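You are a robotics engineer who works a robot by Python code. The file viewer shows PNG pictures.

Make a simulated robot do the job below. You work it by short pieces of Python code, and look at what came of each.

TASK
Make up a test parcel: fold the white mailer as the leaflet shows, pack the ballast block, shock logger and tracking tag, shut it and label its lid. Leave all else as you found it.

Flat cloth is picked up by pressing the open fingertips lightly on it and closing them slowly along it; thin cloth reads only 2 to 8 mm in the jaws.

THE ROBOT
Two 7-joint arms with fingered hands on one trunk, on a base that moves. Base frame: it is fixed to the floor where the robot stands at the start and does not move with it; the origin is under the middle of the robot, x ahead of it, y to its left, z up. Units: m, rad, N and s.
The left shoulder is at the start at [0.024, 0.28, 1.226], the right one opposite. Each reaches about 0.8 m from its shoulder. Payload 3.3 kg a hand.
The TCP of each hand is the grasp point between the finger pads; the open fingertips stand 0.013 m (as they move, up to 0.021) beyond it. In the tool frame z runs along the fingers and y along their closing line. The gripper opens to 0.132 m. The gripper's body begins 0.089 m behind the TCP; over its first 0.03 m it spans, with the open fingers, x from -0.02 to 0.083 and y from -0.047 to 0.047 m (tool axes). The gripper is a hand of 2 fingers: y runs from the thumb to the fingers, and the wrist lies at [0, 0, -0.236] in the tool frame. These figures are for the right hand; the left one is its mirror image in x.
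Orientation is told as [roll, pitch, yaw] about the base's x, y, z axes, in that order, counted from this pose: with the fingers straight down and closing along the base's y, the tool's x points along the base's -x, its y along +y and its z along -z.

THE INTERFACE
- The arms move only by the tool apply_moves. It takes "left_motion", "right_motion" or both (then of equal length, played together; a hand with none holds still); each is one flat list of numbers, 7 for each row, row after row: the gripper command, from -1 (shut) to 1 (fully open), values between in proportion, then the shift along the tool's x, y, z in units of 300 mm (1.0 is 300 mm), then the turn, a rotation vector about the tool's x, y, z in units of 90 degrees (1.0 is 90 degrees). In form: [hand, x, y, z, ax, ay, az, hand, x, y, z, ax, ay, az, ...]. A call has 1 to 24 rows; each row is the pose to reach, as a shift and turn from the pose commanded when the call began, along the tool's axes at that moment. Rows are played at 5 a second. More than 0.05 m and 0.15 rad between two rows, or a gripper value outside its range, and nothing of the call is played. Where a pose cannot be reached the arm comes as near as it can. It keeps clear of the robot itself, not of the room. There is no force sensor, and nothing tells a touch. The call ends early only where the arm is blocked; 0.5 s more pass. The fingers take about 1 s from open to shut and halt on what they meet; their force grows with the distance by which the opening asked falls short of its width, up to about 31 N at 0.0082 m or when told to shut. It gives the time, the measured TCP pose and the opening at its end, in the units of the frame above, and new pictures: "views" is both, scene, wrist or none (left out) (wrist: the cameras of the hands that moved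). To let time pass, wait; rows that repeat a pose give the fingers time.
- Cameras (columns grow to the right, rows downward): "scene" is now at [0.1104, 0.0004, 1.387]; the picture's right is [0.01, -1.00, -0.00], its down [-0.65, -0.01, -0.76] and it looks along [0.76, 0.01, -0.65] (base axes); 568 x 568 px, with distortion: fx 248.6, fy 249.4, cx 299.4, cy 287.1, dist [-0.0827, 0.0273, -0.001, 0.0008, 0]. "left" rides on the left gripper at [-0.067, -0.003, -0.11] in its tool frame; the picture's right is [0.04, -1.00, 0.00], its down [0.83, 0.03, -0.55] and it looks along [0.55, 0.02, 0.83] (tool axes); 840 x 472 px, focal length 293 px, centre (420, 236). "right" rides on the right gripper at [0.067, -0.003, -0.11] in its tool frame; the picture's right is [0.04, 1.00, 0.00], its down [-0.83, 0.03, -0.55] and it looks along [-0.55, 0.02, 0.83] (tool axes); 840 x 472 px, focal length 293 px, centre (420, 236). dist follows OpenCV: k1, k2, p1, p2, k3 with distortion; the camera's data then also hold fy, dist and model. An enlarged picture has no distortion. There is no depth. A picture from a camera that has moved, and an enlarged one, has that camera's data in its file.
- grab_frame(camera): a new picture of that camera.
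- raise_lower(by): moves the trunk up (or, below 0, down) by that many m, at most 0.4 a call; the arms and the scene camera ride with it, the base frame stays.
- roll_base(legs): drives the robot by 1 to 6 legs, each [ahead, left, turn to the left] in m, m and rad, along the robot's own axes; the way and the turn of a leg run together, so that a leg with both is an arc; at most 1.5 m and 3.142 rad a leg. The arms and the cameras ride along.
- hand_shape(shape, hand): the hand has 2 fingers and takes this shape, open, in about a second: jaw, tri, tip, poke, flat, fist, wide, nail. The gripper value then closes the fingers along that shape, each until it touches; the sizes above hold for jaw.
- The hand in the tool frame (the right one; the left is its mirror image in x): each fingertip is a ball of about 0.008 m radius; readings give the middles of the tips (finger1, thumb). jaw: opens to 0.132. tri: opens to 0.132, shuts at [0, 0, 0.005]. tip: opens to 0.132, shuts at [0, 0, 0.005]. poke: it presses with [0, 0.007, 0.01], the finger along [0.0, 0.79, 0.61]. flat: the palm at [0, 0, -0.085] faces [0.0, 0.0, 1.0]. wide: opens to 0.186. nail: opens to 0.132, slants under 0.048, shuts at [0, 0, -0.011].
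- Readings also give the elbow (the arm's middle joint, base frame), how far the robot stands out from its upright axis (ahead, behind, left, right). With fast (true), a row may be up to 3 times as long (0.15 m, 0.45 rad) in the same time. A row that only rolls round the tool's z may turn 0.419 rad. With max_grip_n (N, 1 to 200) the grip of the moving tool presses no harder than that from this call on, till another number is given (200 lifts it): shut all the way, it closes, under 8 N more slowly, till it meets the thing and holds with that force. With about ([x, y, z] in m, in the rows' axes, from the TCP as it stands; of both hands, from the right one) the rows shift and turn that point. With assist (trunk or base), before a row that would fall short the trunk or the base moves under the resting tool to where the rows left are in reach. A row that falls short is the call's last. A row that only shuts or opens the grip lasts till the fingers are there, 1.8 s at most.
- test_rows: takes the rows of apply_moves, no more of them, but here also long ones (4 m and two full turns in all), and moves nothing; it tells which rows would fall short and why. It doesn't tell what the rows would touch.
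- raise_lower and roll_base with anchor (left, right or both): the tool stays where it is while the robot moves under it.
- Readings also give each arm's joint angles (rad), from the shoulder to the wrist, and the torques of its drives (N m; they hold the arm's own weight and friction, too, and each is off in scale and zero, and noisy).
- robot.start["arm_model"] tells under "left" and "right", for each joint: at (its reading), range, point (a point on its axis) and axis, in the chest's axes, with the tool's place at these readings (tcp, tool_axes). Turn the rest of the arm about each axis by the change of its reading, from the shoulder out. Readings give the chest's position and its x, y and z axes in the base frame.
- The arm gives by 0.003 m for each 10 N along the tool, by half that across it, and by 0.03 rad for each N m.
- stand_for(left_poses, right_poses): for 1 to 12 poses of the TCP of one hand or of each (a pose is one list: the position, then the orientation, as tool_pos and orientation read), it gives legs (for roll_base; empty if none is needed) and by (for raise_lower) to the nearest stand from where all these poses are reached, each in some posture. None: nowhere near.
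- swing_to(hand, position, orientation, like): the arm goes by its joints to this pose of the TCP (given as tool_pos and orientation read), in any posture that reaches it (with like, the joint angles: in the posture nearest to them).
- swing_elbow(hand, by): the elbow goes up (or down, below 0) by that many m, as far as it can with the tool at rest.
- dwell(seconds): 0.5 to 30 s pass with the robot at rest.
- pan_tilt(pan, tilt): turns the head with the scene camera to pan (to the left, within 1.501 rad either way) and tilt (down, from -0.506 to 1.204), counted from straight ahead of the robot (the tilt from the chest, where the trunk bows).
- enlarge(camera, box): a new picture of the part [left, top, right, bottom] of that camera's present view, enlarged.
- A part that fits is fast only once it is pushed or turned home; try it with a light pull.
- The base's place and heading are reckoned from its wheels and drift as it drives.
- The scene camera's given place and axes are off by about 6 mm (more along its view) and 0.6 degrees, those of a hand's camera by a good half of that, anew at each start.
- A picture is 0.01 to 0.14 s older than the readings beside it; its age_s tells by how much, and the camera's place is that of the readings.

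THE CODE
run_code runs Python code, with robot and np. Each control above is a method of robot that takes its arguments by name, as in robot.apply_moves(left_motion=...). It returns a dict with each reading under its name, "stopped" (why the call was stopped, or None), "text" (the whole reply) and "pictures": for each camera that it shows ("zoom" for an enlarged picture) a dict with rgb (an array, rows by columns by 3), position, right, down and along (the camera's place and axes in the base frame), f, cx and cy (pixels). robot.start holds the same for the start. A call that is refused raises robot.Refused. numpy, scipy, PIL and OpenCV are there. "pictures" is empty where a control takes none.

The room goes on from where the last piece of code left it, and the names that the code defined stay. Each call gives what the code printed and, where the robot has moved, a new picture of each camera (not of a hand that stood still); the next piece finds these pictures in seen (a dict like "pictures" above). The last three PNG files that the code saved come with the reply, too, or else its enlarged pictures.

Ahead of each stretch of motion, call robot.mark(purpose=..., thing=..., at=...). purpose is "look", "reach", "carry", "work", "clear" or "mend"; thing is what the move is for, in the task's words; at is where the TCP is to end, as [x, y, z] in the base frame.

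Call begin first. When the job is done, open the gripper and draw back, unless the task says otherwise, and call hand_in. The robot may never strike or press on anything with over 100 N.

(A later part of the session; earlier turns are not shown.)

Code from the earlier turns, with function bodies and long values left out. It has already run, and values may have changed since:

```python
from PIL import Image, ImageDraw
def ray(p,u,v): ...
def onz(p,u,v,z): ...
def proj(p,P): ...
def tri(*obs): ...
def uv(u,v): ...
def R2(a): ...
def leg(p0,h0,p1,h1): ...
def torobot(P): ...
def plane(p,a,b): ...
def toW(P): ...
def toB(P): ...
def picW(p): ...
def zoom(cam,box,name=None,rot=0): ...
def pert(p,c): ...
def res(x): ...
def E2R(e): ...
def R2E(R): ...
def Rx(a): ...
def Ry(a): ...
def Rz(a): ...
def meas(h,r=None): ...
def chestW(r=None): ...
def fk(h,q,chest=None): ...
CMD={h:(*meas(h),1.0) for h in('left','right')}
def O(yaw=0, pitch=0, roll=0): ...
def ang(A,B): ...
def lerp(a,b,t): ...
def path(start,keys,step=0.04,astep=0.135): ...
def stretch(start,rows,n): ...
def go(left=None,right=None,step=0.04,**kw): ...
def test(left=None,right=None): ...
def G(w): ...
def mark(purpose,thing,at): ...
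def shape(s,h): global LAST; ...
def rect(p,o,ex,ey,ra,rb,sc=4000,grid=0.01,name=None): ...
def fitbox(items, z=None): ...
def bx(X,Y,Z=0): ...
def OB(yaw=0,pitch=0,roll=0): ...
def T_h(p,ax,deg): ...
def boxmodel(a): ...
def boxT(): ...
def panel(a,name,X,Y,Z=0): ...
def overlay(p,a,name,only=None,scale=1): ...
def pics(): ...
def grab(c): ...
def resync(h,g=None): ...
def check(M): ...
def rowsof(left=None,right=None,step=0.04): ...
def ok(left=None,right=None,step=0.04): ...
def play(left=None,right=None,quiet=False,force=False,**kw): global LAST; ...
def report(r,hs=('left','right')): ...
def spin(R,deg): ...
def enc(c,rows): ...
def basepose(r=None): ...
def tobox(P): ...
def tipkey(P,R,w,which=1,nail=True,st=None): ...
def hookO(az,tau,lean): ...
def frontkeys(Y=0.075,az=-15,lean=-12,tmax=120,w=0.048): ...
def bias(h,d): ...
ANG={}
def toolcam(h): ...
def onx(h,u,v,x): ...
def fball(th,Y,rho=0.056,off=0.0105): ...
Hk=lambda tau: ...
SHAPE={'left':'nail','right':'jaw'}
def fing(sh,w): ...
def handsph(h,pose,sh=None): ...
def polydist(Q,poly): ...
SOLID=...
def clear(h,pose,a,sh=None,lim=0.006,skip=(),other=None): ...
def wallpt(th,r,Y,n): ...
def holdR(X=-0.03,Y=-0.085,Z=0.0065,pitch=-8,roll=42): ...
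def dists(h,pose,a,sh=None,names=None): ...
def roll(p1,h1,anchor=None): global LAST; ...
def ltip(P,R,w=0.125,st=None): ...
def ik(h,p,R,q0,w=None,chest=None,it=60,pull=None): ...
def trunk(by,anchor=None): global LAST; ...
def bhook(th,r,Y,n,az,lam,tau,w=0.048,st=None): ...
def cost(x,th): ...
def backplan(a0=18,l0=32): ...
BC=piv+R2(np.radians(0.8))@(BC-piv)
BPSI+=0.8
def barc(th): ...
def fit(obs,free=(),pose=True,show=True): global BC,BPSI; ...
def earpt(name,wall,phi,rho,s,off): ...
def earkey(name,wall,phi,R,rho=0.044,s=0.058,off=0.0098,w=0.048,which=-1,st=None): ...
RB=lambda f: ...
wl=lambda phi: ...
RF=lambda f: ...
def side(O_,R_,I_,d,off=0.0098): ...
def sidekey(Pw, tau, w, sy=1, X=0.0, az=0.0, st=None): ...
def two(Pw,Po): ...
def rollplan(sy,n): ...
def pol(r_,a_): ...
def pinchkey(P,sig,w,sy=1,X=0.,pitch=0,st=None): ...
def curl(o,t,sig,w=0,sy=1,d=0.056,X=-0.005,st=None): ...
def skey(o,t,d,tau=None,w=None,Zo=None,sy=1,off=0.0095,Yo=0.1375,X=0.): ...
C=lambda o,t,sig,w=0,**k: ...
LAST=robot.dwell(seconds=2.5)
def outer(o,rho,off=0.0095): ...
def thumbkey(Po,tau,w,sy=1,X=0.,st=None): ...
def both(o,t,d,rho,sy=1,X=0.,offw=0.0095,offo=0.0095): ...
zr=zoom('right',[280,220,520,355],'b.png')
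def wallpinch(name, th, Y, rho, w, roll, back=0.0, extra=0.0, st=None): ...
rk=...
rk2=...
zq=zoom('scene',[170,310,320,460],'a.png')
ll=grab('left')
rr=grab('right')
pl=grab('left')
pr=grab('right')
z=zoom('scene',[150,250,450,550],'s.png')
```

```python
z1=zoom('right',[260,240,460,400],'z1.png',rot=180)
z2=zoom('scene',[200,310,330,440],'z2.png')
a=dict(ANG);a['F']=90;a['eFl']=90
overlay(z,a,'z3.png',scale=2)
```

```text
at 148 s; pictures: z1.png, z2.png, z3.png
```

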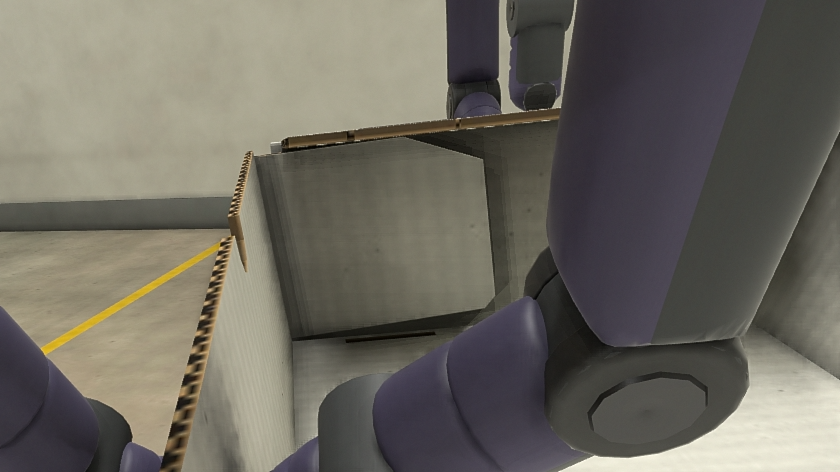

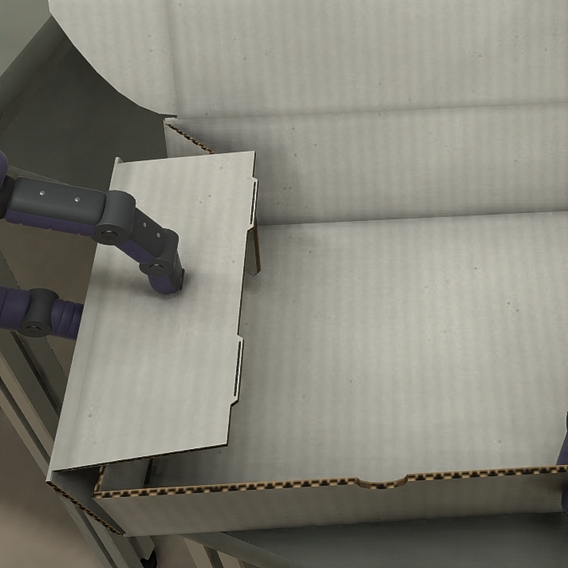

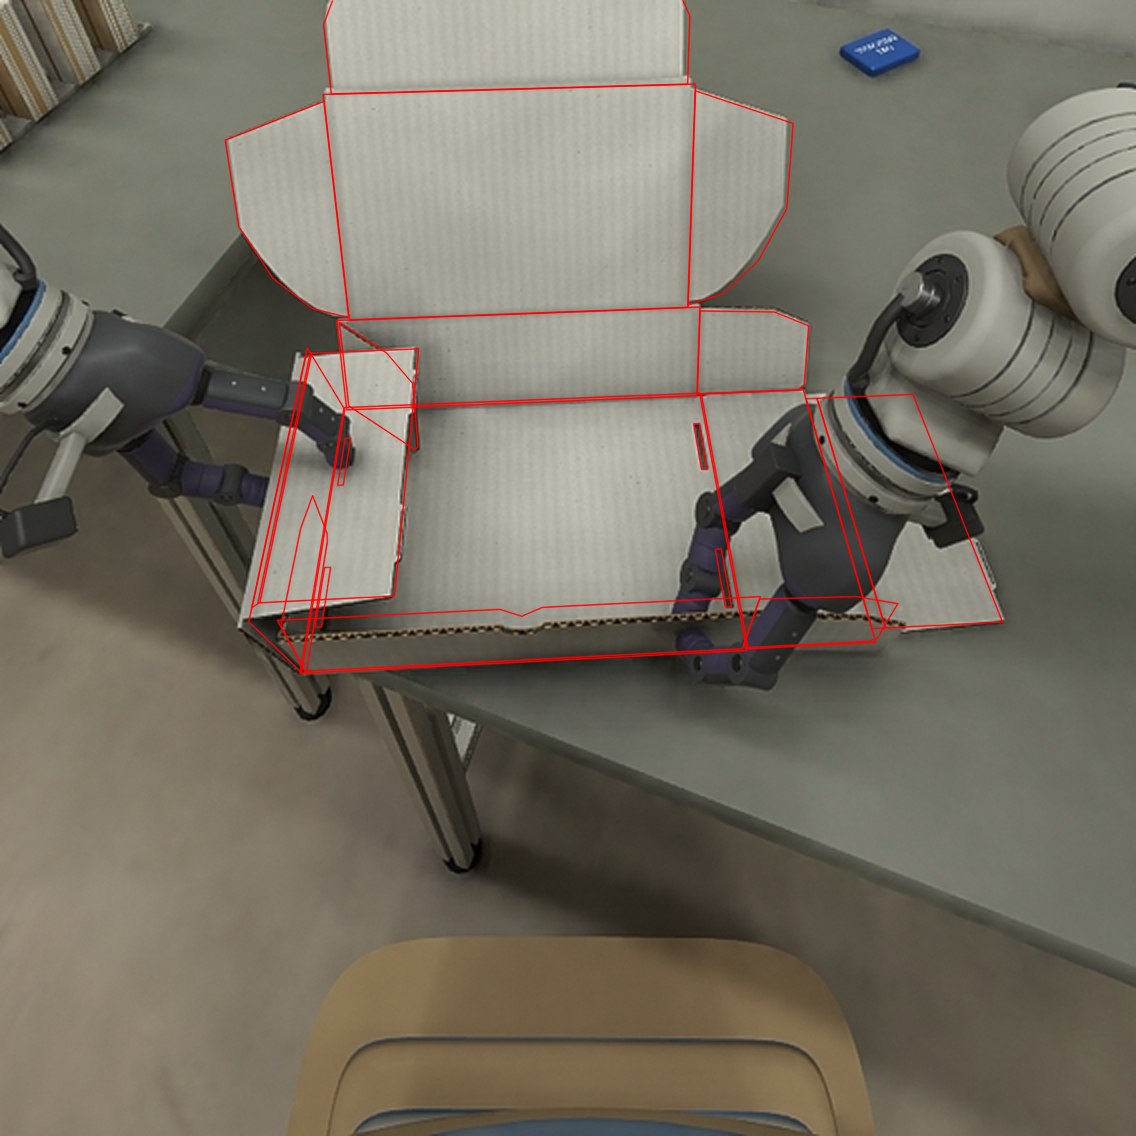

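```python
a=dict(ANG);a['F']=84;a['eFl']=85;a['Ol']=76;a['Rl']=54;a['Il']=50
overlay(pr,a,'z1.png',scale=1.5);overlay(pl,a,'z2.png',scale=1.5)
print(tobox(meas('right')[0]),tobox(meas('left')[0]))
for k in LAST:
    if 'tip' in k or 'finger' in k: print(k,LAST[k])
```

```text
[-0.0835 -0.0847  0.0497] [0.0011 0.1348 0.0699]
left_fingertips [[-0.0002, 0.0314, 0.005], [-0.0003, -0.0317, 0.0039]]
right_fingertips [[-0.0001, 0.0112, 0.0035], [-0.0005, -0.0036, 0.003]]
at 148 s; pictures: z1.png, z2.png
```

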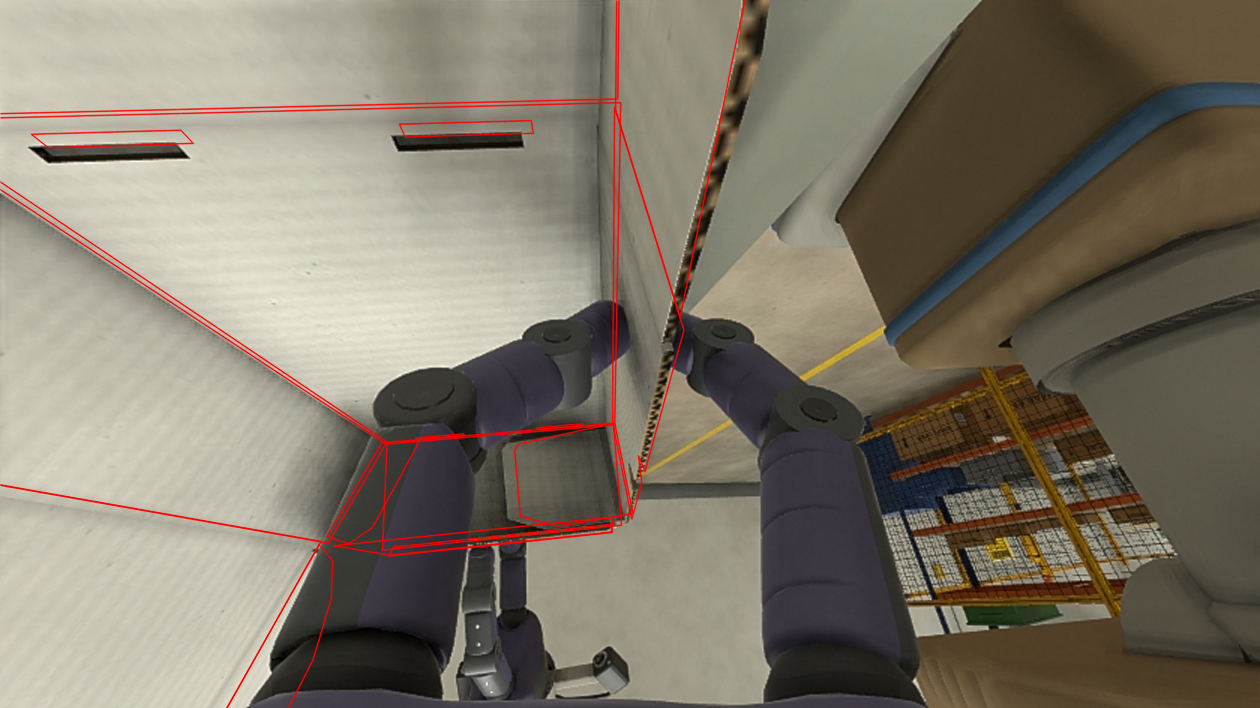

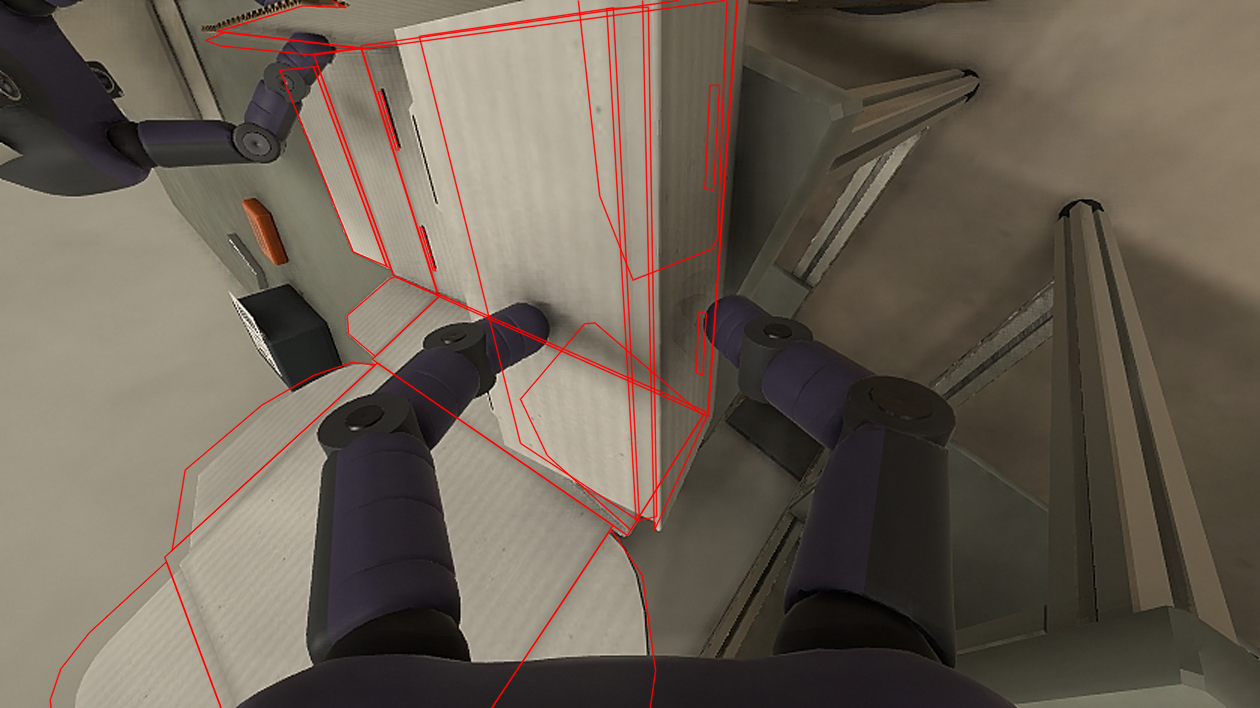

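```python
z1=zoom('scene',[208,385,268,445],'z1.png')
z2=zoom('right',[310,265,440,365],'z2.png',rot=0)
z3=zoom('left',[300,0,560,150],'z3.png')
```

```text
at 148 s; pictures: z1.png, z2.png, z3.png
```

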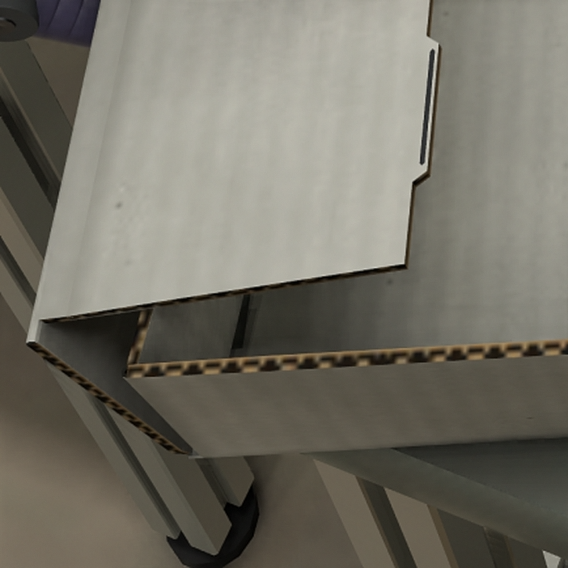

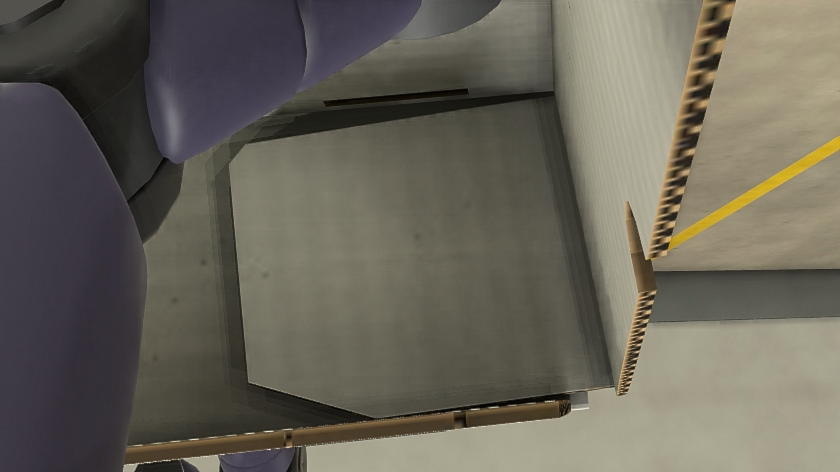

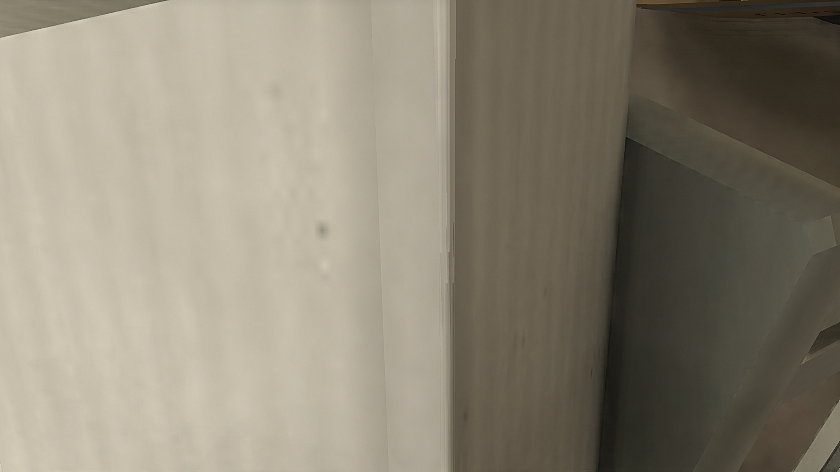

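```python
BC=BC+R2(np.radians(BPSI))@np.array([0.0015,0.001])
ANG.update(F=84,eFl=95,Ol=77,Rl=85,Il=18,B=68)
def twokey(Pf,Pt,pref,st=None):
    Pf=np.array(Pf);Pt=np.array(Pt);y=Pf-Pt;d=np.linalg.norm(y);y/=d
    p=Rz(BPSI)@np.array(pref,float);z=p-(p@y)*y;z/=np.linalg.norm(z);R=np.c_[np.cross(y,z),y,z]
    k=((Pf+Pt)/2-0.005*z,R,G(d-0.0165));return k if st is None else k+(st,)
def desc(k):
    R=Rz(-BPSI)@k[1];return 'box',tobox(k[0]).round(3),'z',R[:,2].round(2),'yaw',round(np.degrees(np.arctan2(-R[0,1],R[1,1]))),'w',round((k[2]+1)*0.066,3)
def stag(phi,th=68,rho=0.04,s=0.06,rf=0.035,Yf=-0.085,nf=0.0088,pref=(0.1,0.2,-1),off=0.0098,st=None):
    Pt,a=earpt('eBr',th,phi,rho,s,off);return twokey(wallpt(th,rf,Yf,nf),Pt,pref,st),a
for phi,rho,s,rf in((-4,.044,.064,.033),(0,.044,.064,.033),(20,.04,.062,.033),(45,.034,.06,.033),(70,.03,.058,.035),(90,.028,.056,.038)):
    k,a=stag(phi,68,rho,s,rf);print(phi,desc(k),clear('right',k,a,other=CMD['left']))
```

```text
-4 ('box', array([ 0.101, -0.136,  0.038]), 'z', array([ 0.14,  0.02, -0.99]), 'yaw', 14, 'w', np.float64(0.089)) {'B': 'ftip-1i', 'eBr': 'td-8o'}
0 ('box', array([ 0.099, -0.137,  0.039]), 'z', array([ 0.14, -0.  , -0.99]), 'yaw', 12, 'w', np.float64(0.089)) {'B': 'ftip-1i', 'eBr': 'td-8o'}
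20 ('box', array([ 0.088, -0.135,  0.041]), 'z', array([ 0.1 , -0.08, -0.99]), 'yaw', 0, 'w', np.float64(0.085)) {'B': 'ftip-1i', 'eBr': 'tm-7o'}
45 ('box', array([ 0.076, -0.129,  0.043]), 'z', array([ 0.01, -0.13, -0.99]), 'yaw', -15, 'w', np.float64(0.076)) {'B': 'ftip-1i', 'eBr': 'tm-6o'}
70 ('box', array([ 0.069, -0.119,  0.045]), 'z', array([-0.09, -0.11, -0.99]), 'yaw', -31, 'w', np.float64(0.064)) {'B': 'ftip-1i', 'L': 'fp+3i', 'eBr': 'tm-1o'}
90 ('box', array([ 0.067, -0.109,  0.046]), 'z', array([-0.13, -0.04, -0.99]), 'yaw', -44, 'w', np.float64(0.052)) {'B': 'fm-3i', 'L': 'fp-5i', 'eBr': 'ttip+0o'}
at 148 s; pictures: none, as the robot has not moved
```

```python
for w in(0.0,0.02,0.05,0.09): print(w,fing('jaw',w).round(3).tolist())
for phi,rho,s,rf,Yf,px,off in((-6,.044,.066,.062,-.095,0.0,.0098),(0,.044,.066,.062,-.095,0.0,.0098),(20,.042,.064,.062,-.09,-0.03,.0098),(45,.038,.06,.062,-.085,-0.03,.0098),(70,.036,.058,.058,-.075,0.05,.0098),(88,.036,.056,.055,-.065,0.1,.0098)):
    k,a=stag(phi,68,rho,s,rf,Yf,0.0088,(px,0.2,-1),off);print(phi,desc(k),clear('right',k,a,other=CMD['left']))
```

```text
0.0 [[0.038, -0.043], [0.02, -0.015], [0.007, 0.004]]
0.02 [[0.044, -0.044], [0.029, -0.015], [0.018, 0.004]]
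0.05 [[0.052, -0.047], [0.042, -0.016], [0.033, 0.005]]
0.09 [[0.057, -0.05], [0.057, -0.018], [0.053, 0.005]]
-6 ('box', array([ 0.108, -0.143,  0.051]), 'z', array([-0.01,  0.27, -0.96]), 'yaw', 10, 'w', np.float64(0.083)) {'B': 'ftip-1i', 'L': 'ftip+2i', 'eBr': 'td-4o'}
0 ('box', array([ 0.105, -0.144,  0.052]), 'z', array([-0.  ,  0.24, -0.97]), 'yaw', 6, 'w', np.float64(0.082)) {'B': 'ftip-1i', 'L': 'ftip+2i', 'eBr': 'td-4o'}
20 ('box', array([ 0.094, -0.14 ,  0.056]), 'z', array([-0.03,  0.18, -0.98]), 'yaw', -6, 'w', np.float64(0.084)) {'B': 'ftip-1i', 'L': 'ftip+2i', 'eBr': 'td-3o'}
45 ('box', array([ 0.083, -0.13 ,  0.058]), 'z', array([-0.05,  0.15, -0.99]), 'yaw', -21, 'w', np.float64(0.079)) {'B': 'ftip-1i', 'L': 'ftip+1i', 'eBr': 'tm-1o'}
70 ('box', array([ 0.074, -0.115,  0.058]), 'z', array([-0.03,  0.07, -1.  ]), 'yaw', -31, 'w', np.float64(0.075)) {'B': 'ftip-1i', 'L': 'fd+2i', 'eBr': 'ttip-0o'}
88 ('box', array([ 0.072, -0.101,  0.058]), 'z', array([-0.03,  0.02, -1.  ]), 'yaw', -35, 'w', np.float64(0.071)) {'B': 'ftip-1i', 'L': 'fm+1i', 'eBr': 'ttip-0o'}
at 148 s; pictures: none, as the robot has not moved
```

```python
def earframe(name,wall,phi):
    a=dict(ANG);a[name[1]]=wall;a[name]=phi;T=(boxT()@boxmodel(a)[name][0])[:3,:3]
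    sx=1 if name[1]=='B' else -1;sy=1 if name[2]=='l' else -1
    return T[:,0]*sx,T[:,1]*sy,T[:,2]   # up the wall, along the ear, inward normal
def earpinch(name,wall,phi,w,tilt,rho=0.04,s=0.055,fin=1,shift=0.,dz=0.,st=None):
    # fin=1: finger on the inside. tilt: hand leans toward the ear's free end. shift: along the inward normal
    u,e,n=earframe(name,wall,phi);P,a=earpt(name,wall,phi,rho,s,0);t=np.radians(tilt)
    z=-(u*np.cos(t)+e*np.sin(t));y=fin*n;R=np.c_[np.cross(y,z),y,z]
    k=(P-0.004*z+shift*n+[0,0,dz],R,G(w));return (k if st is None else k+(st,)),a
def scan(h,keys,angs,start=None,other=None,lim=0.004):
    a0=start or CMD[h];o=other if other is not None else CMD['left' if h=='right' else 'right']
    for i,(k,a) in enumerate(zip(keys,angs)):
        rows=path(a0,[k]);a0=rows[-1]
        print(i,len(rows),*desc(k),[clear(h,r,a,other=o,lim=lim) for r in rows[max(0,len(rows)-1):]] if a is not None and a.get('_end') else [c for c in [clear(h,r,a,other=o,lim=lim) for r in rows] if c])
S=[stag(phi,68,rho,s,rf,Yf,nf,(px,0.2,-1),off,st=0.02) for phi,rho,s,rf,Yf,px,off,nf in((-6,.044,.066,.062,-.095,0.0,.016,0.013),(4,.044,.066,.062,-.095,0.0,.011,.009),(20,.042,.064,.062,-.09,-0.03,.0105,.009),(45,.04,.06,.062,-.085,-0.03,.0098,.009),(70,.04,.058,.06,-.075,0.05,.0098,.010),(88,.04,.056,.06,-.065,0.12,.0098,.016))]
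c=CMD['right']
k0=(c[0]-c[1][:,2]*0.012,c[1],G(0.03),0.012)
k1=(c[0]-c[1][:,2]*0.05+[0,0,0.005],c[1],G(0.04))
k2=(S[0][0][0]-S[0][0][1][:,2]*0.045+Rz(BPSI)@[-0.012,-0.004,0],S[0][0][1],S[0][0][2])
P1=earpinch('eBr',68,88,0.02,28,shift=0.0085,st=0.02)
keys=[k0,k1,k2]+[s[0] for s in S]+[P1[0]]
a0=dict(ANG)
scan('right',keys,[a0,a0,a0,a0]+[dict(s[1],_end=1) for s in S[1:]]+[P1[1]])
print(ok(right=keys))
for th in(68,79,90):
    k,a=earpinch('eBr',th,88,0,28);print(th,*desc(k),clear('right',k,a,other=CMD['left']))
```

```text
0 1 box [-0.083 -0.094  0.06 ] z [-0.11  0.47 -0.88] yaw 90 w 0.03 []
1 2 box [-0.079 -0.111  0.098] z [-0.11  0.47 -0.88] yaw 90 w 0.04 []
2 10 box [ 0.098 -0.161  0.093] z [-0.03  0.3  -0.95] yaw 16 w 0.085 []
3 3 box [ 0.109 -0.143  0.051] z [-0.03  0.3  -0.95] yaw 16 w 0.085 [{'eBr': 'ttip+4o'}, {'B': 'ftip+3i'}]
4 2 box [ 0.103 -0.144  0.053] z [-0.    0.23 -0.97] yaw 4 w 0.082 [{'B': 'ftip-1i', 'L': 'ftip+2i', 'eBr': 'td-3o'}]
5 2 box [ 0.094 -0.14   0.056] z [-0.03  0.18 -0.98] yaw -6 w 0.084 [{'B': 'ftip-1i', 'L': 'ftip+2i', 'eBr': 'td-2o'}]
6 2 box [ 0.083 -0.13   0.059] z [-0.05  0.14 -0.99] yaw -20 w 0.079 [{'B': 'ftip-1i', 'L': 'ftip+1i', 'eBr': 'tm-1o'}]
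7 2 box [ 0.075 -0.115  0.061] z [-0.03  0.06 -1.  ] yaw -30 w 0.074 [{'B': 'ftip+0i', 'L': 'fd+3i', 'eBr': 'ttip-0o'}]
8 1 box [ 0.07  -0.101  0.063] z [ 0.02  0.04 -1.  ] yaw -32 w 0.067 [{'eBr': 'ttip-0o'}]
9 5 box [ 0.048 -0.118  0.06 ] z [ 0.1   0.02 -0.99] yaw 2 w 0.02 [{'eBr': 'ttip+2o'}, {'eBr': 'ttip+2o'}, {'eBr': 'ttip+2o'}, {'eBr': 'ttip+1o'}, {'eBr': 'ttip-1o'}]
True
68 box [ 0.048 -0.126  0.06 ] z [ 0.1   0.02 -0.99] yaw 2 w 0.0 {'eBr': 'ftip-3i'}
79 box [ 0.037 -0.126  0.052] z [ 0.29  0.02 -0.96] yaw 2 w 0.0 {'eBr': 'ftip-3i'}
90 box [ 0.028 -0.126  0.042] z [ 0.47  0.02 -0.88] yaw 2 w 0.0 {'eBr': 'ftip-3i'}
at 148 s; pictures: scene
```

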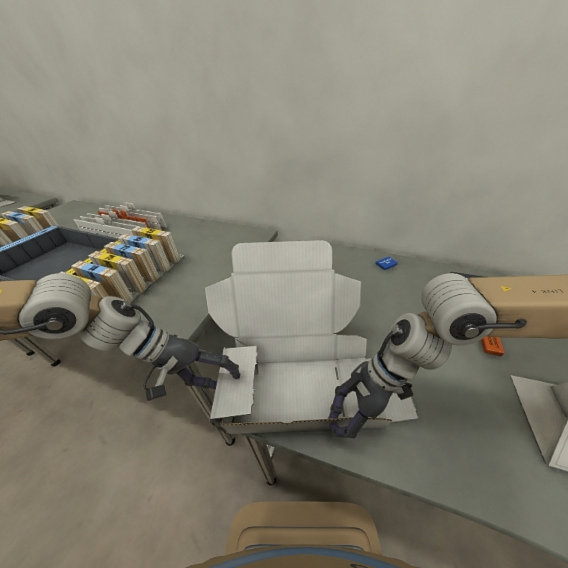

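```python
mark('reach','back right ear of the mailer',S[0][0][0])
go(right=[k0,k1,k2],max_grip_n=200)
zs=zoom('scene',[190,250,440,450]);a=dict(ANG);a['F']=78
overlay(zs,a,'z1.png',scale=2);pr=grab('right');overlay(pr,a,'z2.png',scale=1.5)
```

```text
left pos [0.3468 0.328  0.8509] err [ 1.4 -1.5  2.9] rot [-1.  -0.2 -0.3] w 0.0481 q [ 1.69  0.89 -2.04  1.92 -0.58  0.25  1.1 ] tau [ 8.6  0.3  2.4 -2.2 -0.6 -0.7 -0.3]
right pos [0.509  0.0627 0.872 ] err [-0.7 -0.8 -2.5] rot [-0.5  0.2  0.1] w 0.0834 q [ 1.69  0.18 -1.81  0.97 -1.24  0.43  0.52] tau [14.3 -0.2  4.2 -0.6  0.4  0.1 -0.3]
t 152.0
at 152 s; pictures: scene, right, z1.png, z2.png
```

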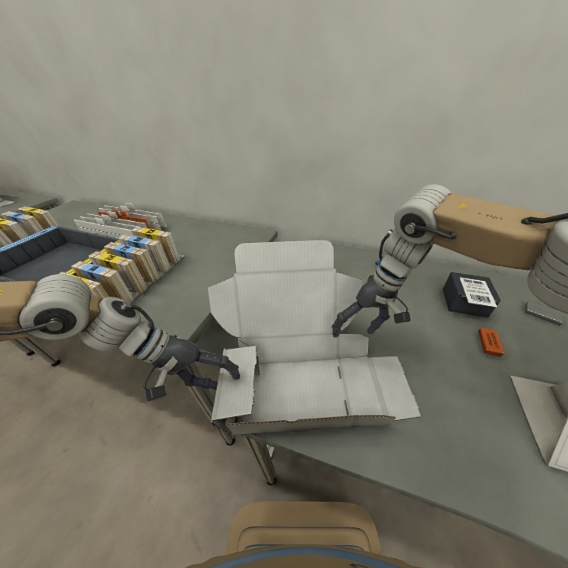

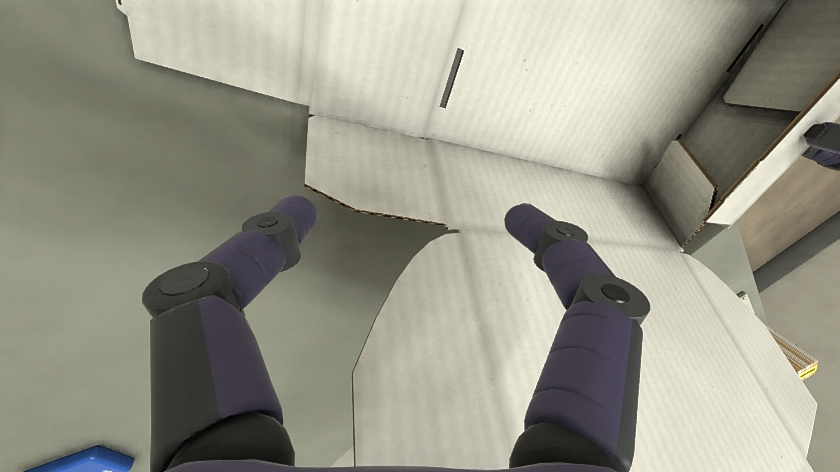

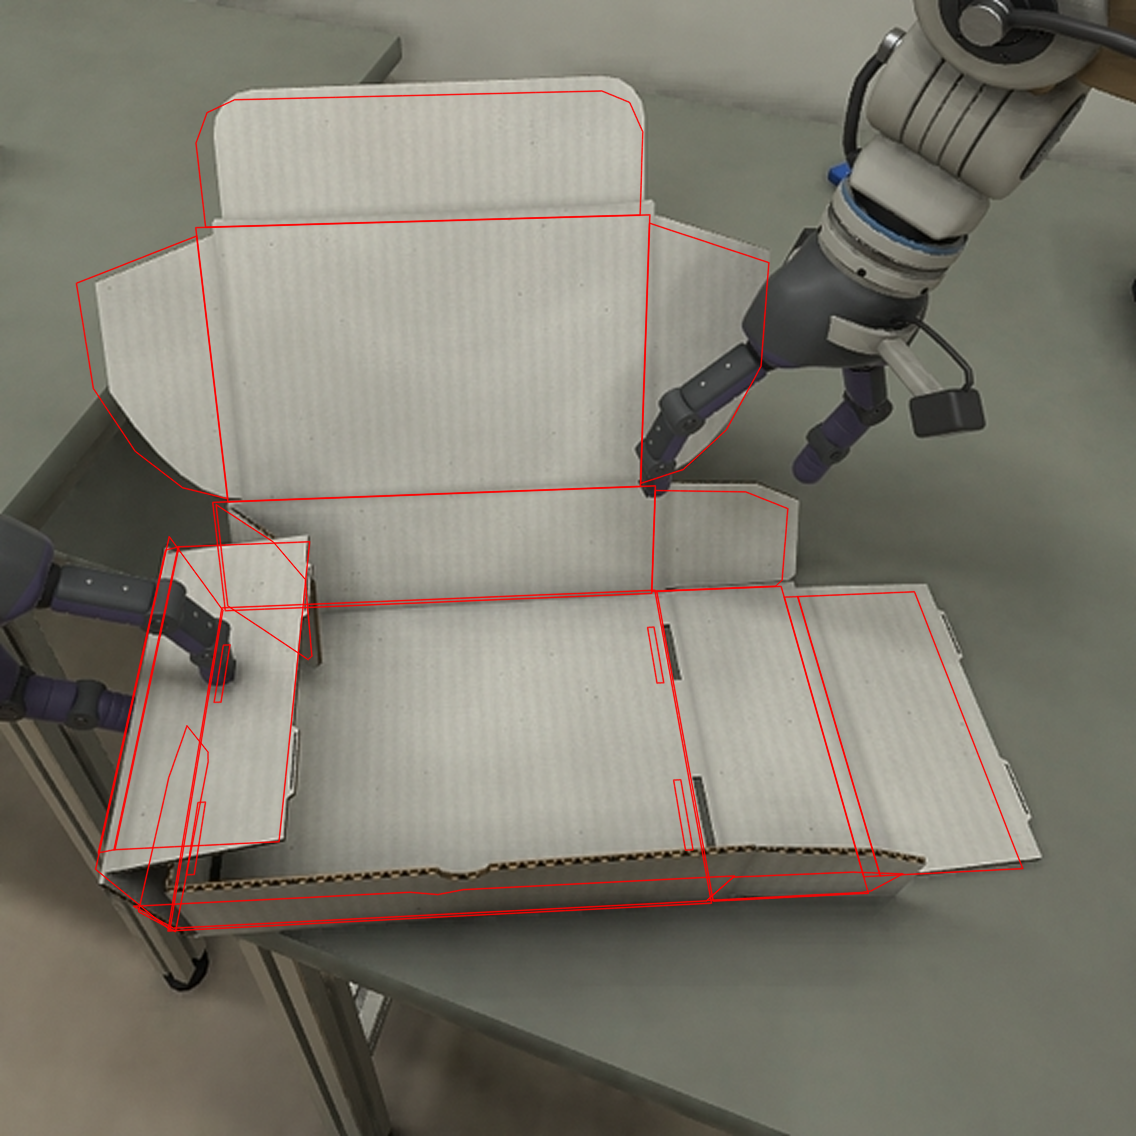

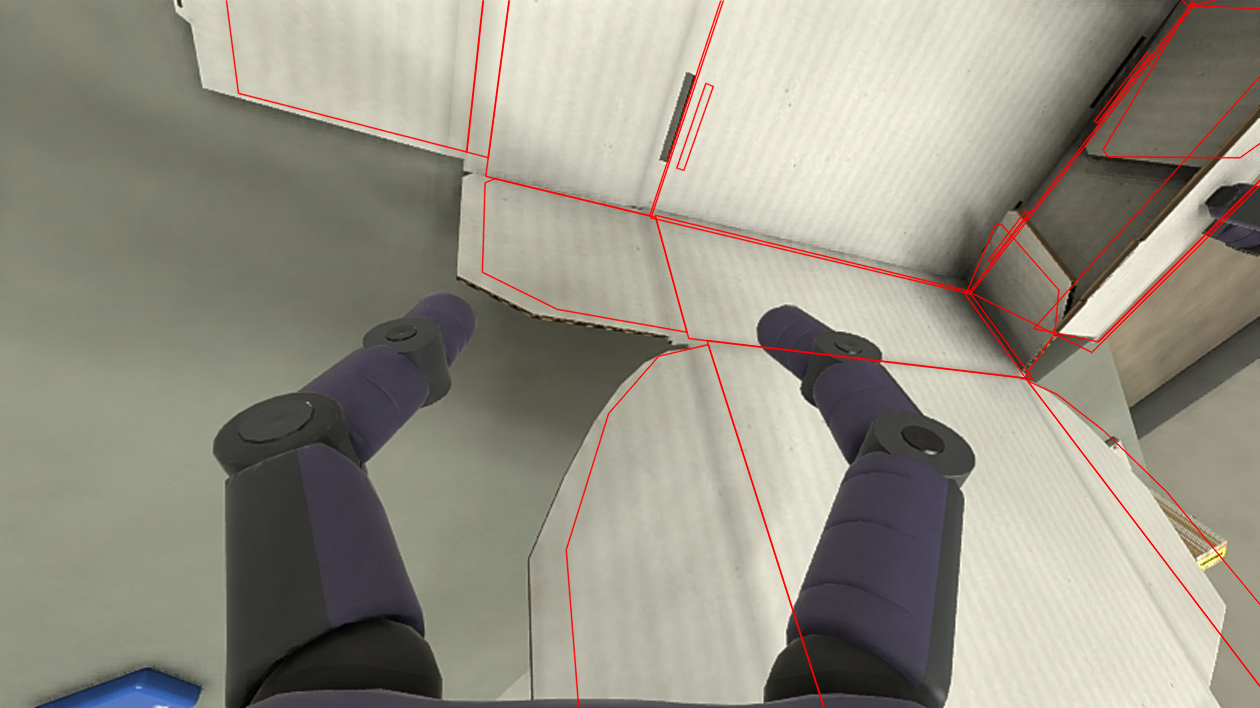

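```python
def sc(p,s,L): return [(p,(u+0.5)/s-0.5,(v+0.5)/s-0.5,*r) for u,v,*r in L]
obs=sc(zs,2,[(925,585,'Ir',.0764,-.279),(1041,858,'Ir',-.0764,-.279),(667,625,'base',.0604,-.1203),(677,680,'base',.0265,-.1203),(697,777,'base',-.0265,-.1203),(101,882,'Ol',-.0837,.2015,-.0015),(229,502,'B',.156,.1245),(798,501,'eBr',.138,-.2017),(168,884,'F',-.156,.1245),(308,536,'Il',.0764,.279,-.003),(284,838,'Il',-.0764,.279,-.003),(924,859,'eFr',-.138,-.2017)])
obs+=sc(pr,1.5,[(202,88,'Ir',.0764,-.279),(664,160,'base',.0604,-.1203),(690,74,'base',.0265,-.1203),(458,277,'eBr',.138,-.2017),(1025,375,'B',.156,.1245),(1060,332,'Il',.0764,.279,-.003),(1090,153,'eFl',-.088,.2017)])
fit(obs,free=('B','F','Ol','Il','eFl'))
overlay(zs,ANG,'z1.png',scale=2);overlay(pr,ANG,'z2.png',scale=1.5)
print(tobox(meas('left')[0]))
```

```text
BC [0.3774 0.1872] yaw 13.94 {'B': 64.6, 'F': 84.8, 'Ol': 70.6, 'Il': 18.1, 'eFl': 85.1} res [1.1 0.7 0.5 0.3 0.1 0.7 0.1 1.  2.  0.5 0.5 3.1 0.4 0.7 0.6 0.9 0.7 0.6 1.5] 
cam [[-0.8  0.7  1.9 -1.4  2.4 -0.8]
 [ 0.8 -0.7 -0.5  0.5  1.7  1.4]]
[0.0042 0.144  0.0699]
at 152 s; pictures: z1.png, z2.png
```

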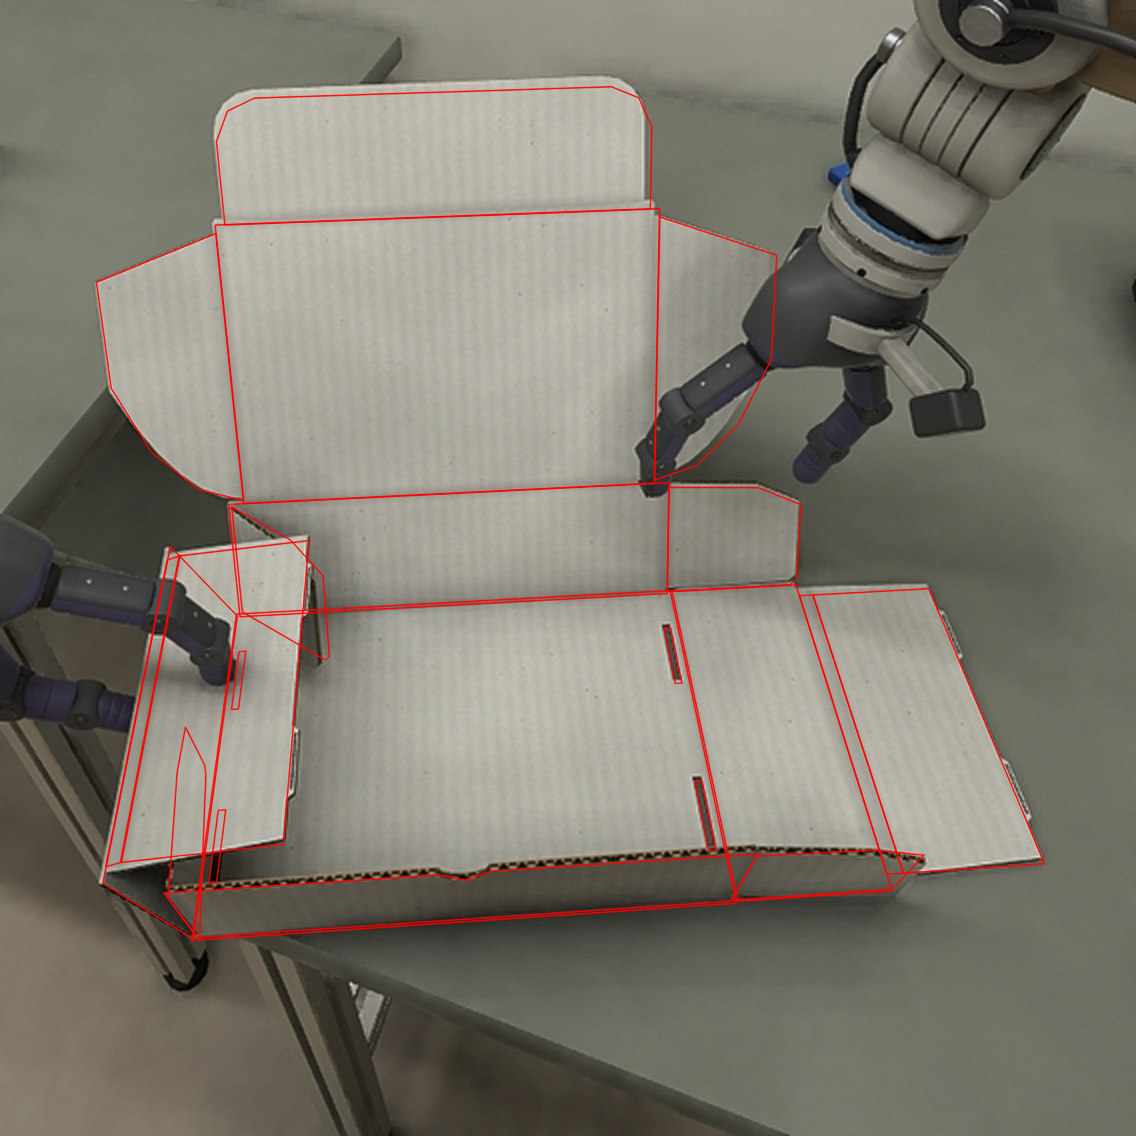

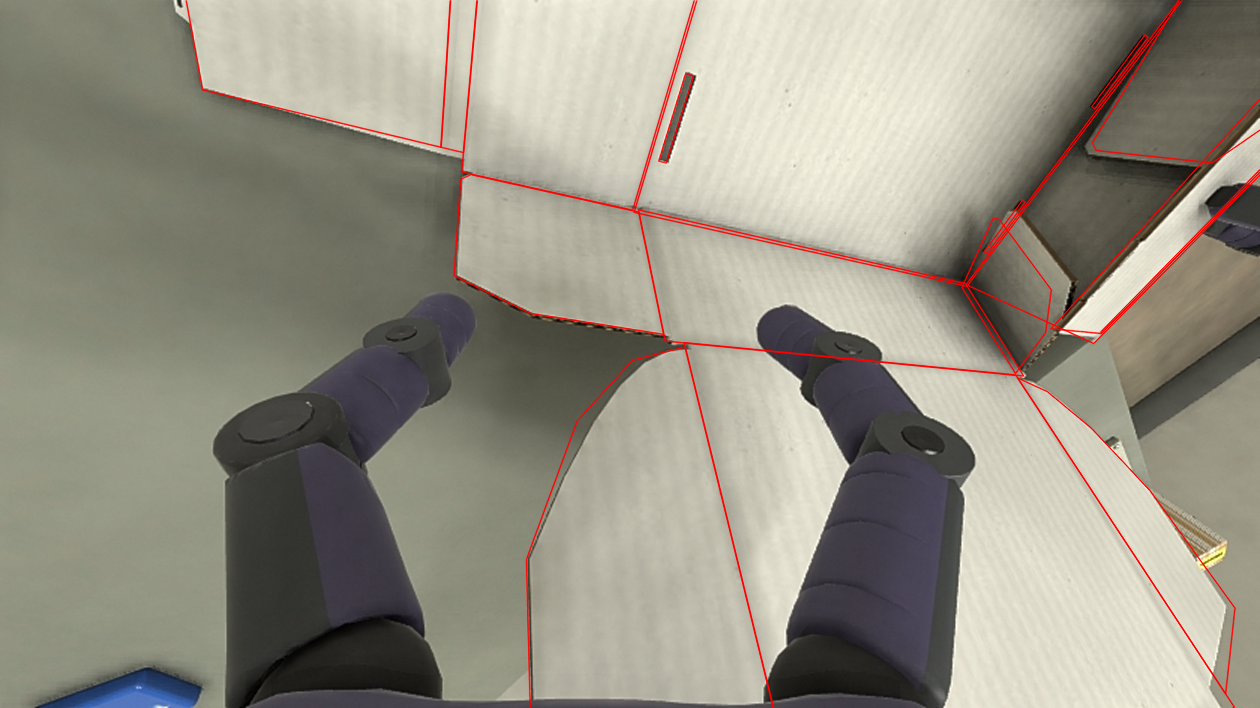

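```python
ANG['eBl']=131
th=66
S=[stag(phi,th,rho,s,rf,Yf,nf,(px,0.2,-1),off,st=0.02) for phi,rho,s,rf,Yf,px,off,nf in((-7,.044,.066,.06,-.095,-0.02,.018,0.012),(4,.044,.066,.06,-.095,-0.02,.011,.009),(20,.042,.064,.06,-.09,-0.04,.0105,.009),(45,.04,.06,.06,-.085,-0.04,.0098,.009),(70,.04,.058,.06,-.075,0.03,.0098,.010),(88,.04,.056,.06,-.067,0.10,.0098,.018))]
P1=earpinch('eBr',th,90,0.02,30,shift=0.0085,st=0.02)
keys=[s[0] for s in S]+[P1[0]]
scan('right',keys,[dict(ANG)]+[dict(s[1],_end=1) for s in S[1:]]+[P1[1]])
mark('work','back right ear of the mailer',P1[0][0])
go(right=keys)
a=dict(P1[1]);zs=zoom('scene',[190,250,440,450]);overlay(zs,a,'z1.png',scale=2);pr=grab('right');overlay(pr,a,'z2.png',scale=1.5)
```

```text
0 3 box [ 0.112 -0.143  0.048] z [-0.05  0.29 -0.95] yaw 17 w 0.085 [{'eBr': 'ttip+1o'}, {'eBr': 'ttip+3o'}, {'B': 'ftip+4i'}]
1 2 box [ 0.105 -0.144  0.051] z [-0.02  0.21 -0.98] yaw 4 w 0.082 [{'B': 'ftip-1i', 'L': 'ftip+3i', 'eBr': 'td-3o'}]
2 2 box [ 0.096 -0.14   0.054] z [-0.04  0.16 -0.99] yaw -6 w 0.083 [{'B': 'ftip-1i', 'L': 'ftip+3i', 'eBr': 'td-3o'}]
3 2 box [ 0.085 -0.13   0.058] z [-0.07  0.11 -0.99] yaw -20 w 0.078 [{'B': 'ftip-1i', 'L': 'fd+2i', 'eBr': 'tm-1o'}]
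4 2 box [ 0.077 -0.115  0.062] z [-0.06  0.05 -1.  ] yaw -30 w 0.074 [{'B': 'ftip+0i', 'L': 'fd+3i', 'eBr': 'ttip-0o'}]
5 1 box [ 0.071 -0.102  0.064] z [ 0.    0.04 -1.  ] yaw -32 w 0.065 [{'eBr': 'ttip-0o'}]
6 5 box [ 0.05  -0.116  0.061] z [ 0.1   0.   -0.99] yaw 0 w 0.02 [{'eBr': 'ttip+3o'}, {'eBr': 'ttip+3o'}, {'eBr': 'ttip+3o'}, {'eBr': 'ttip+1o'}, {'eBr': 'ttip-1o'}]
left pos [0.3469 0.3296 0.8504] err [1.4 0.2 2.4] rot [-0.7 -0.2 -0.3] w 0.0461 q [ 1.71  0.88 -2.07  1.92 -0.56  0.25  1.11] tau [ 8.6 -0.2  2.9 -2.  -0.2 -0.5 -0.3]
right pos [0.4512 0.0859 0.8423] err [-2.8 -0.8 -0.1] rot [-0.4  0.2  0.2] w 0.0183 q [ 1.77  0.03 -1.96  1.4  -1.2   0.13  1.31] tau [11.9 -0.1  4.4 -0.8  0.4 -0.  -0.3]
t 155.9
at 156 s; pictures: scene, right, z1.png, z2.png
```

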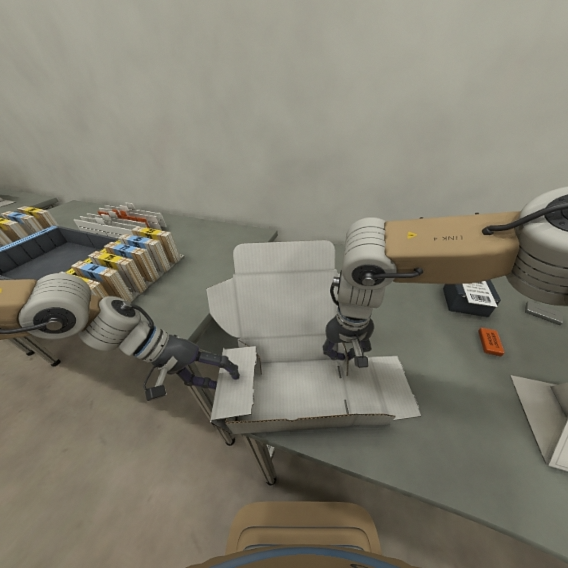

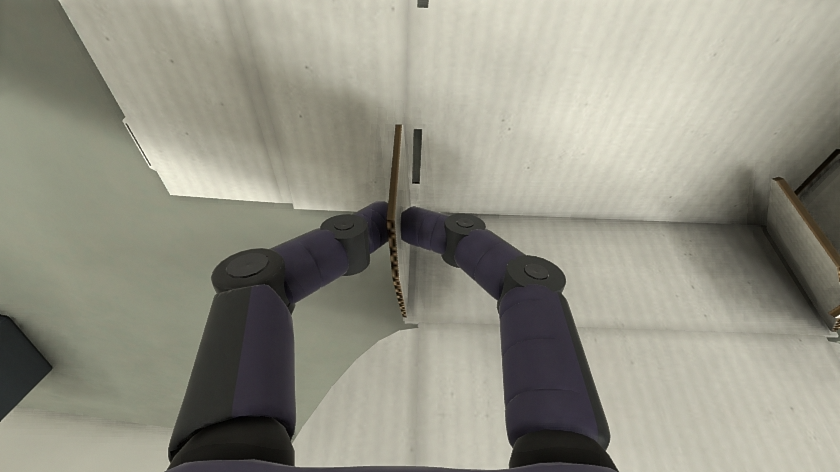

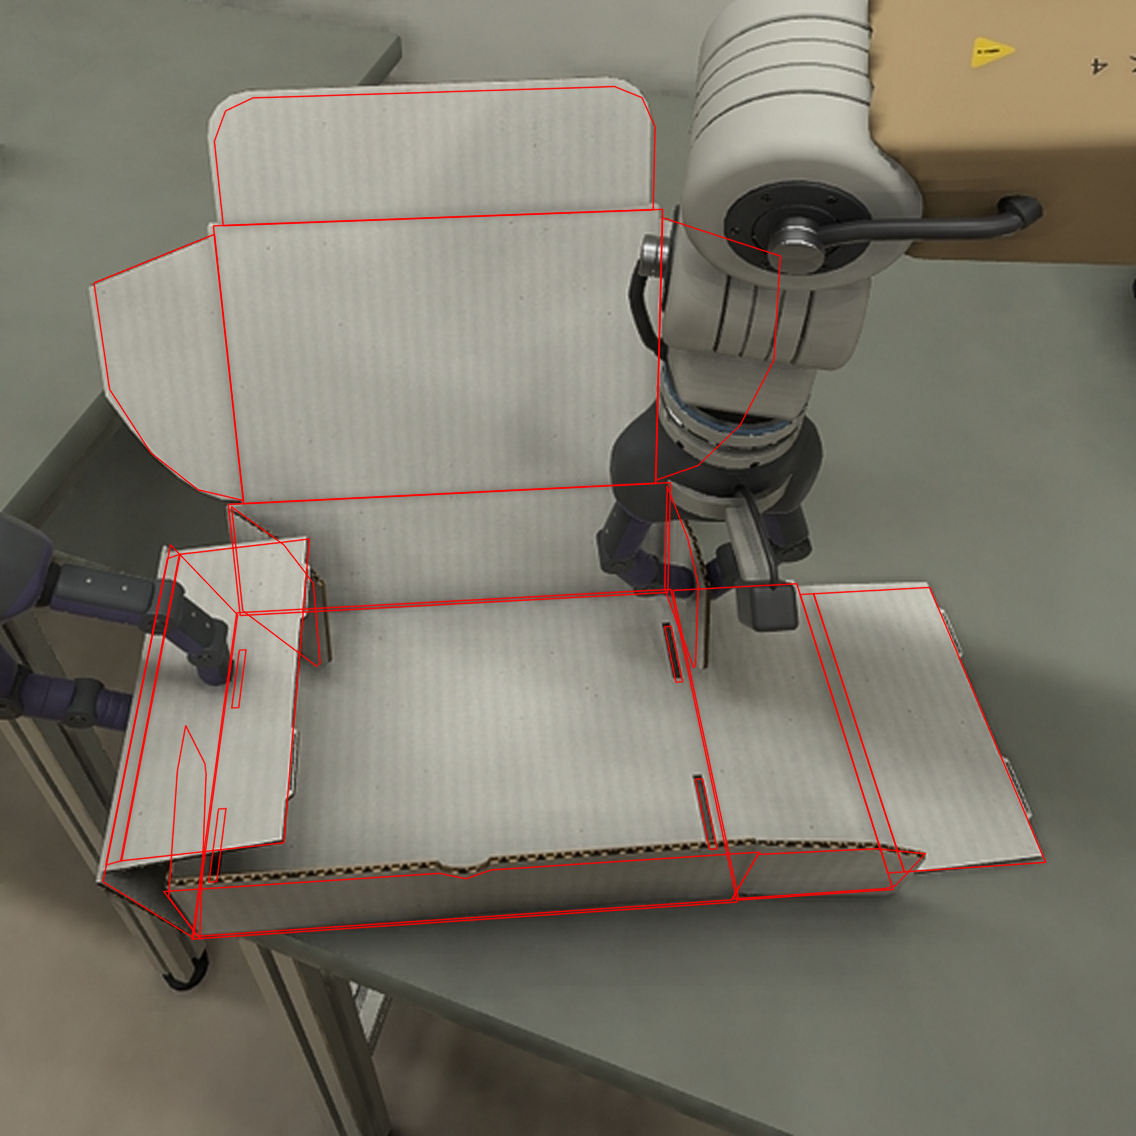

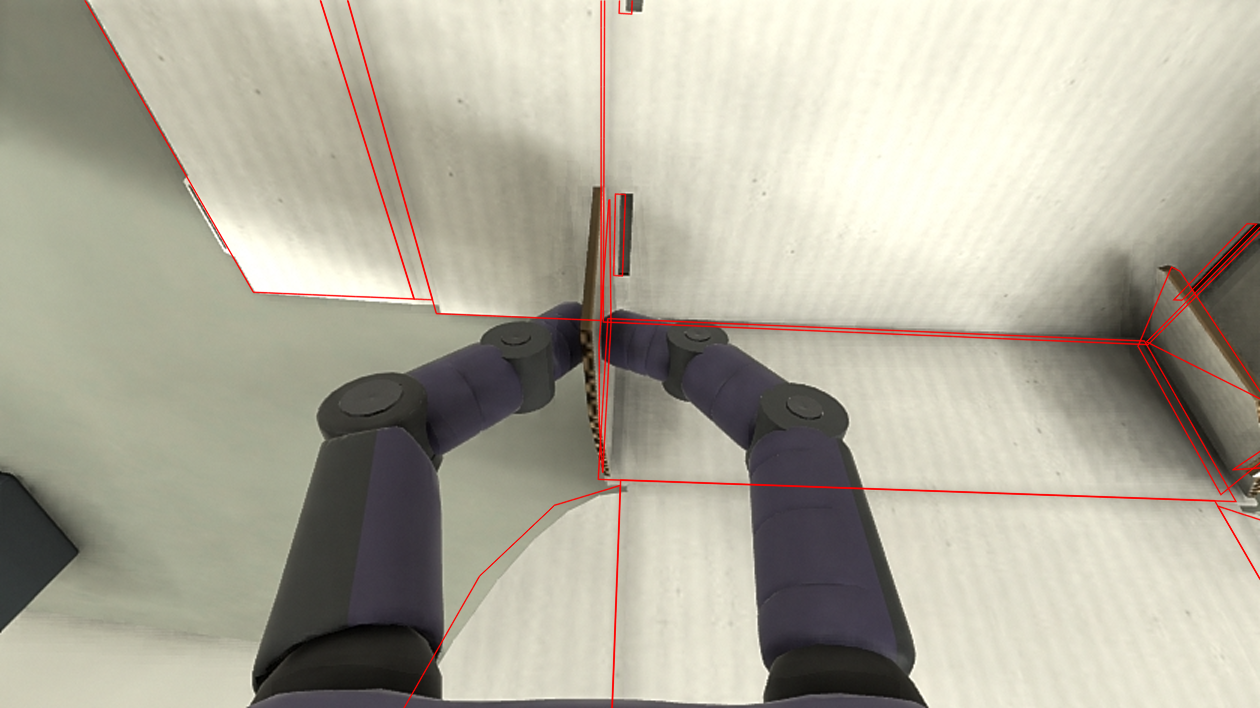

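```python
k1=earpinch('eBr',66,90,0,30,shift=0.001)[0]
arc=[earpinch('eBr',t,90,0,30,shift=0.001,dz=d,st=0.008)[0] for t,d in((72,0),(78,0),(84,-0.0005),(90,-0.0015))]
mark('work','back wall of the mailer',arc[-1][0])
go(right=[k1,k1,k1]+arc)
ANG.update(B=90,eBr=90,eBl=95)
zs=zoom('scene',[190,250,440,450]);overlay(zs,ANG,'z1.png',scale=2);pr=grab('right');overlay(pr,ANG,'z2.png',scale=1.5);print(LAST['right_fingertips'])
```

```text
left pos [0.3451 0.33   0.8497] err [-0.3  0.5  1.7] rot [-0.4 -0.1 -0.1] w 0.0477 q [ 1.7   0.88 -2.08  1.91 -0.56  0.24  1.1 ] tau [ 9.6 -0.9  3.6 -1.4  0.2 -0.1 -0.3]
right pos [0.4316 0.073  0.8219] err [-2.3 -1.   0.4] rot [-0.4 -0.1  0.3] w 0.013 q [ 1.71  0.06 -2.05  1.92 -1.2  -0.57  1.78] tau [ 9.7 -0.6  3.4 -0.  -0.1  0.2 -0.3]
t 158.0  
[[0.0003, 0.0025, 0.0006], [0.0007, -0.0114, 0.0007]]
at 158 s; pictures: scene, right, z1.png, z2.png
```

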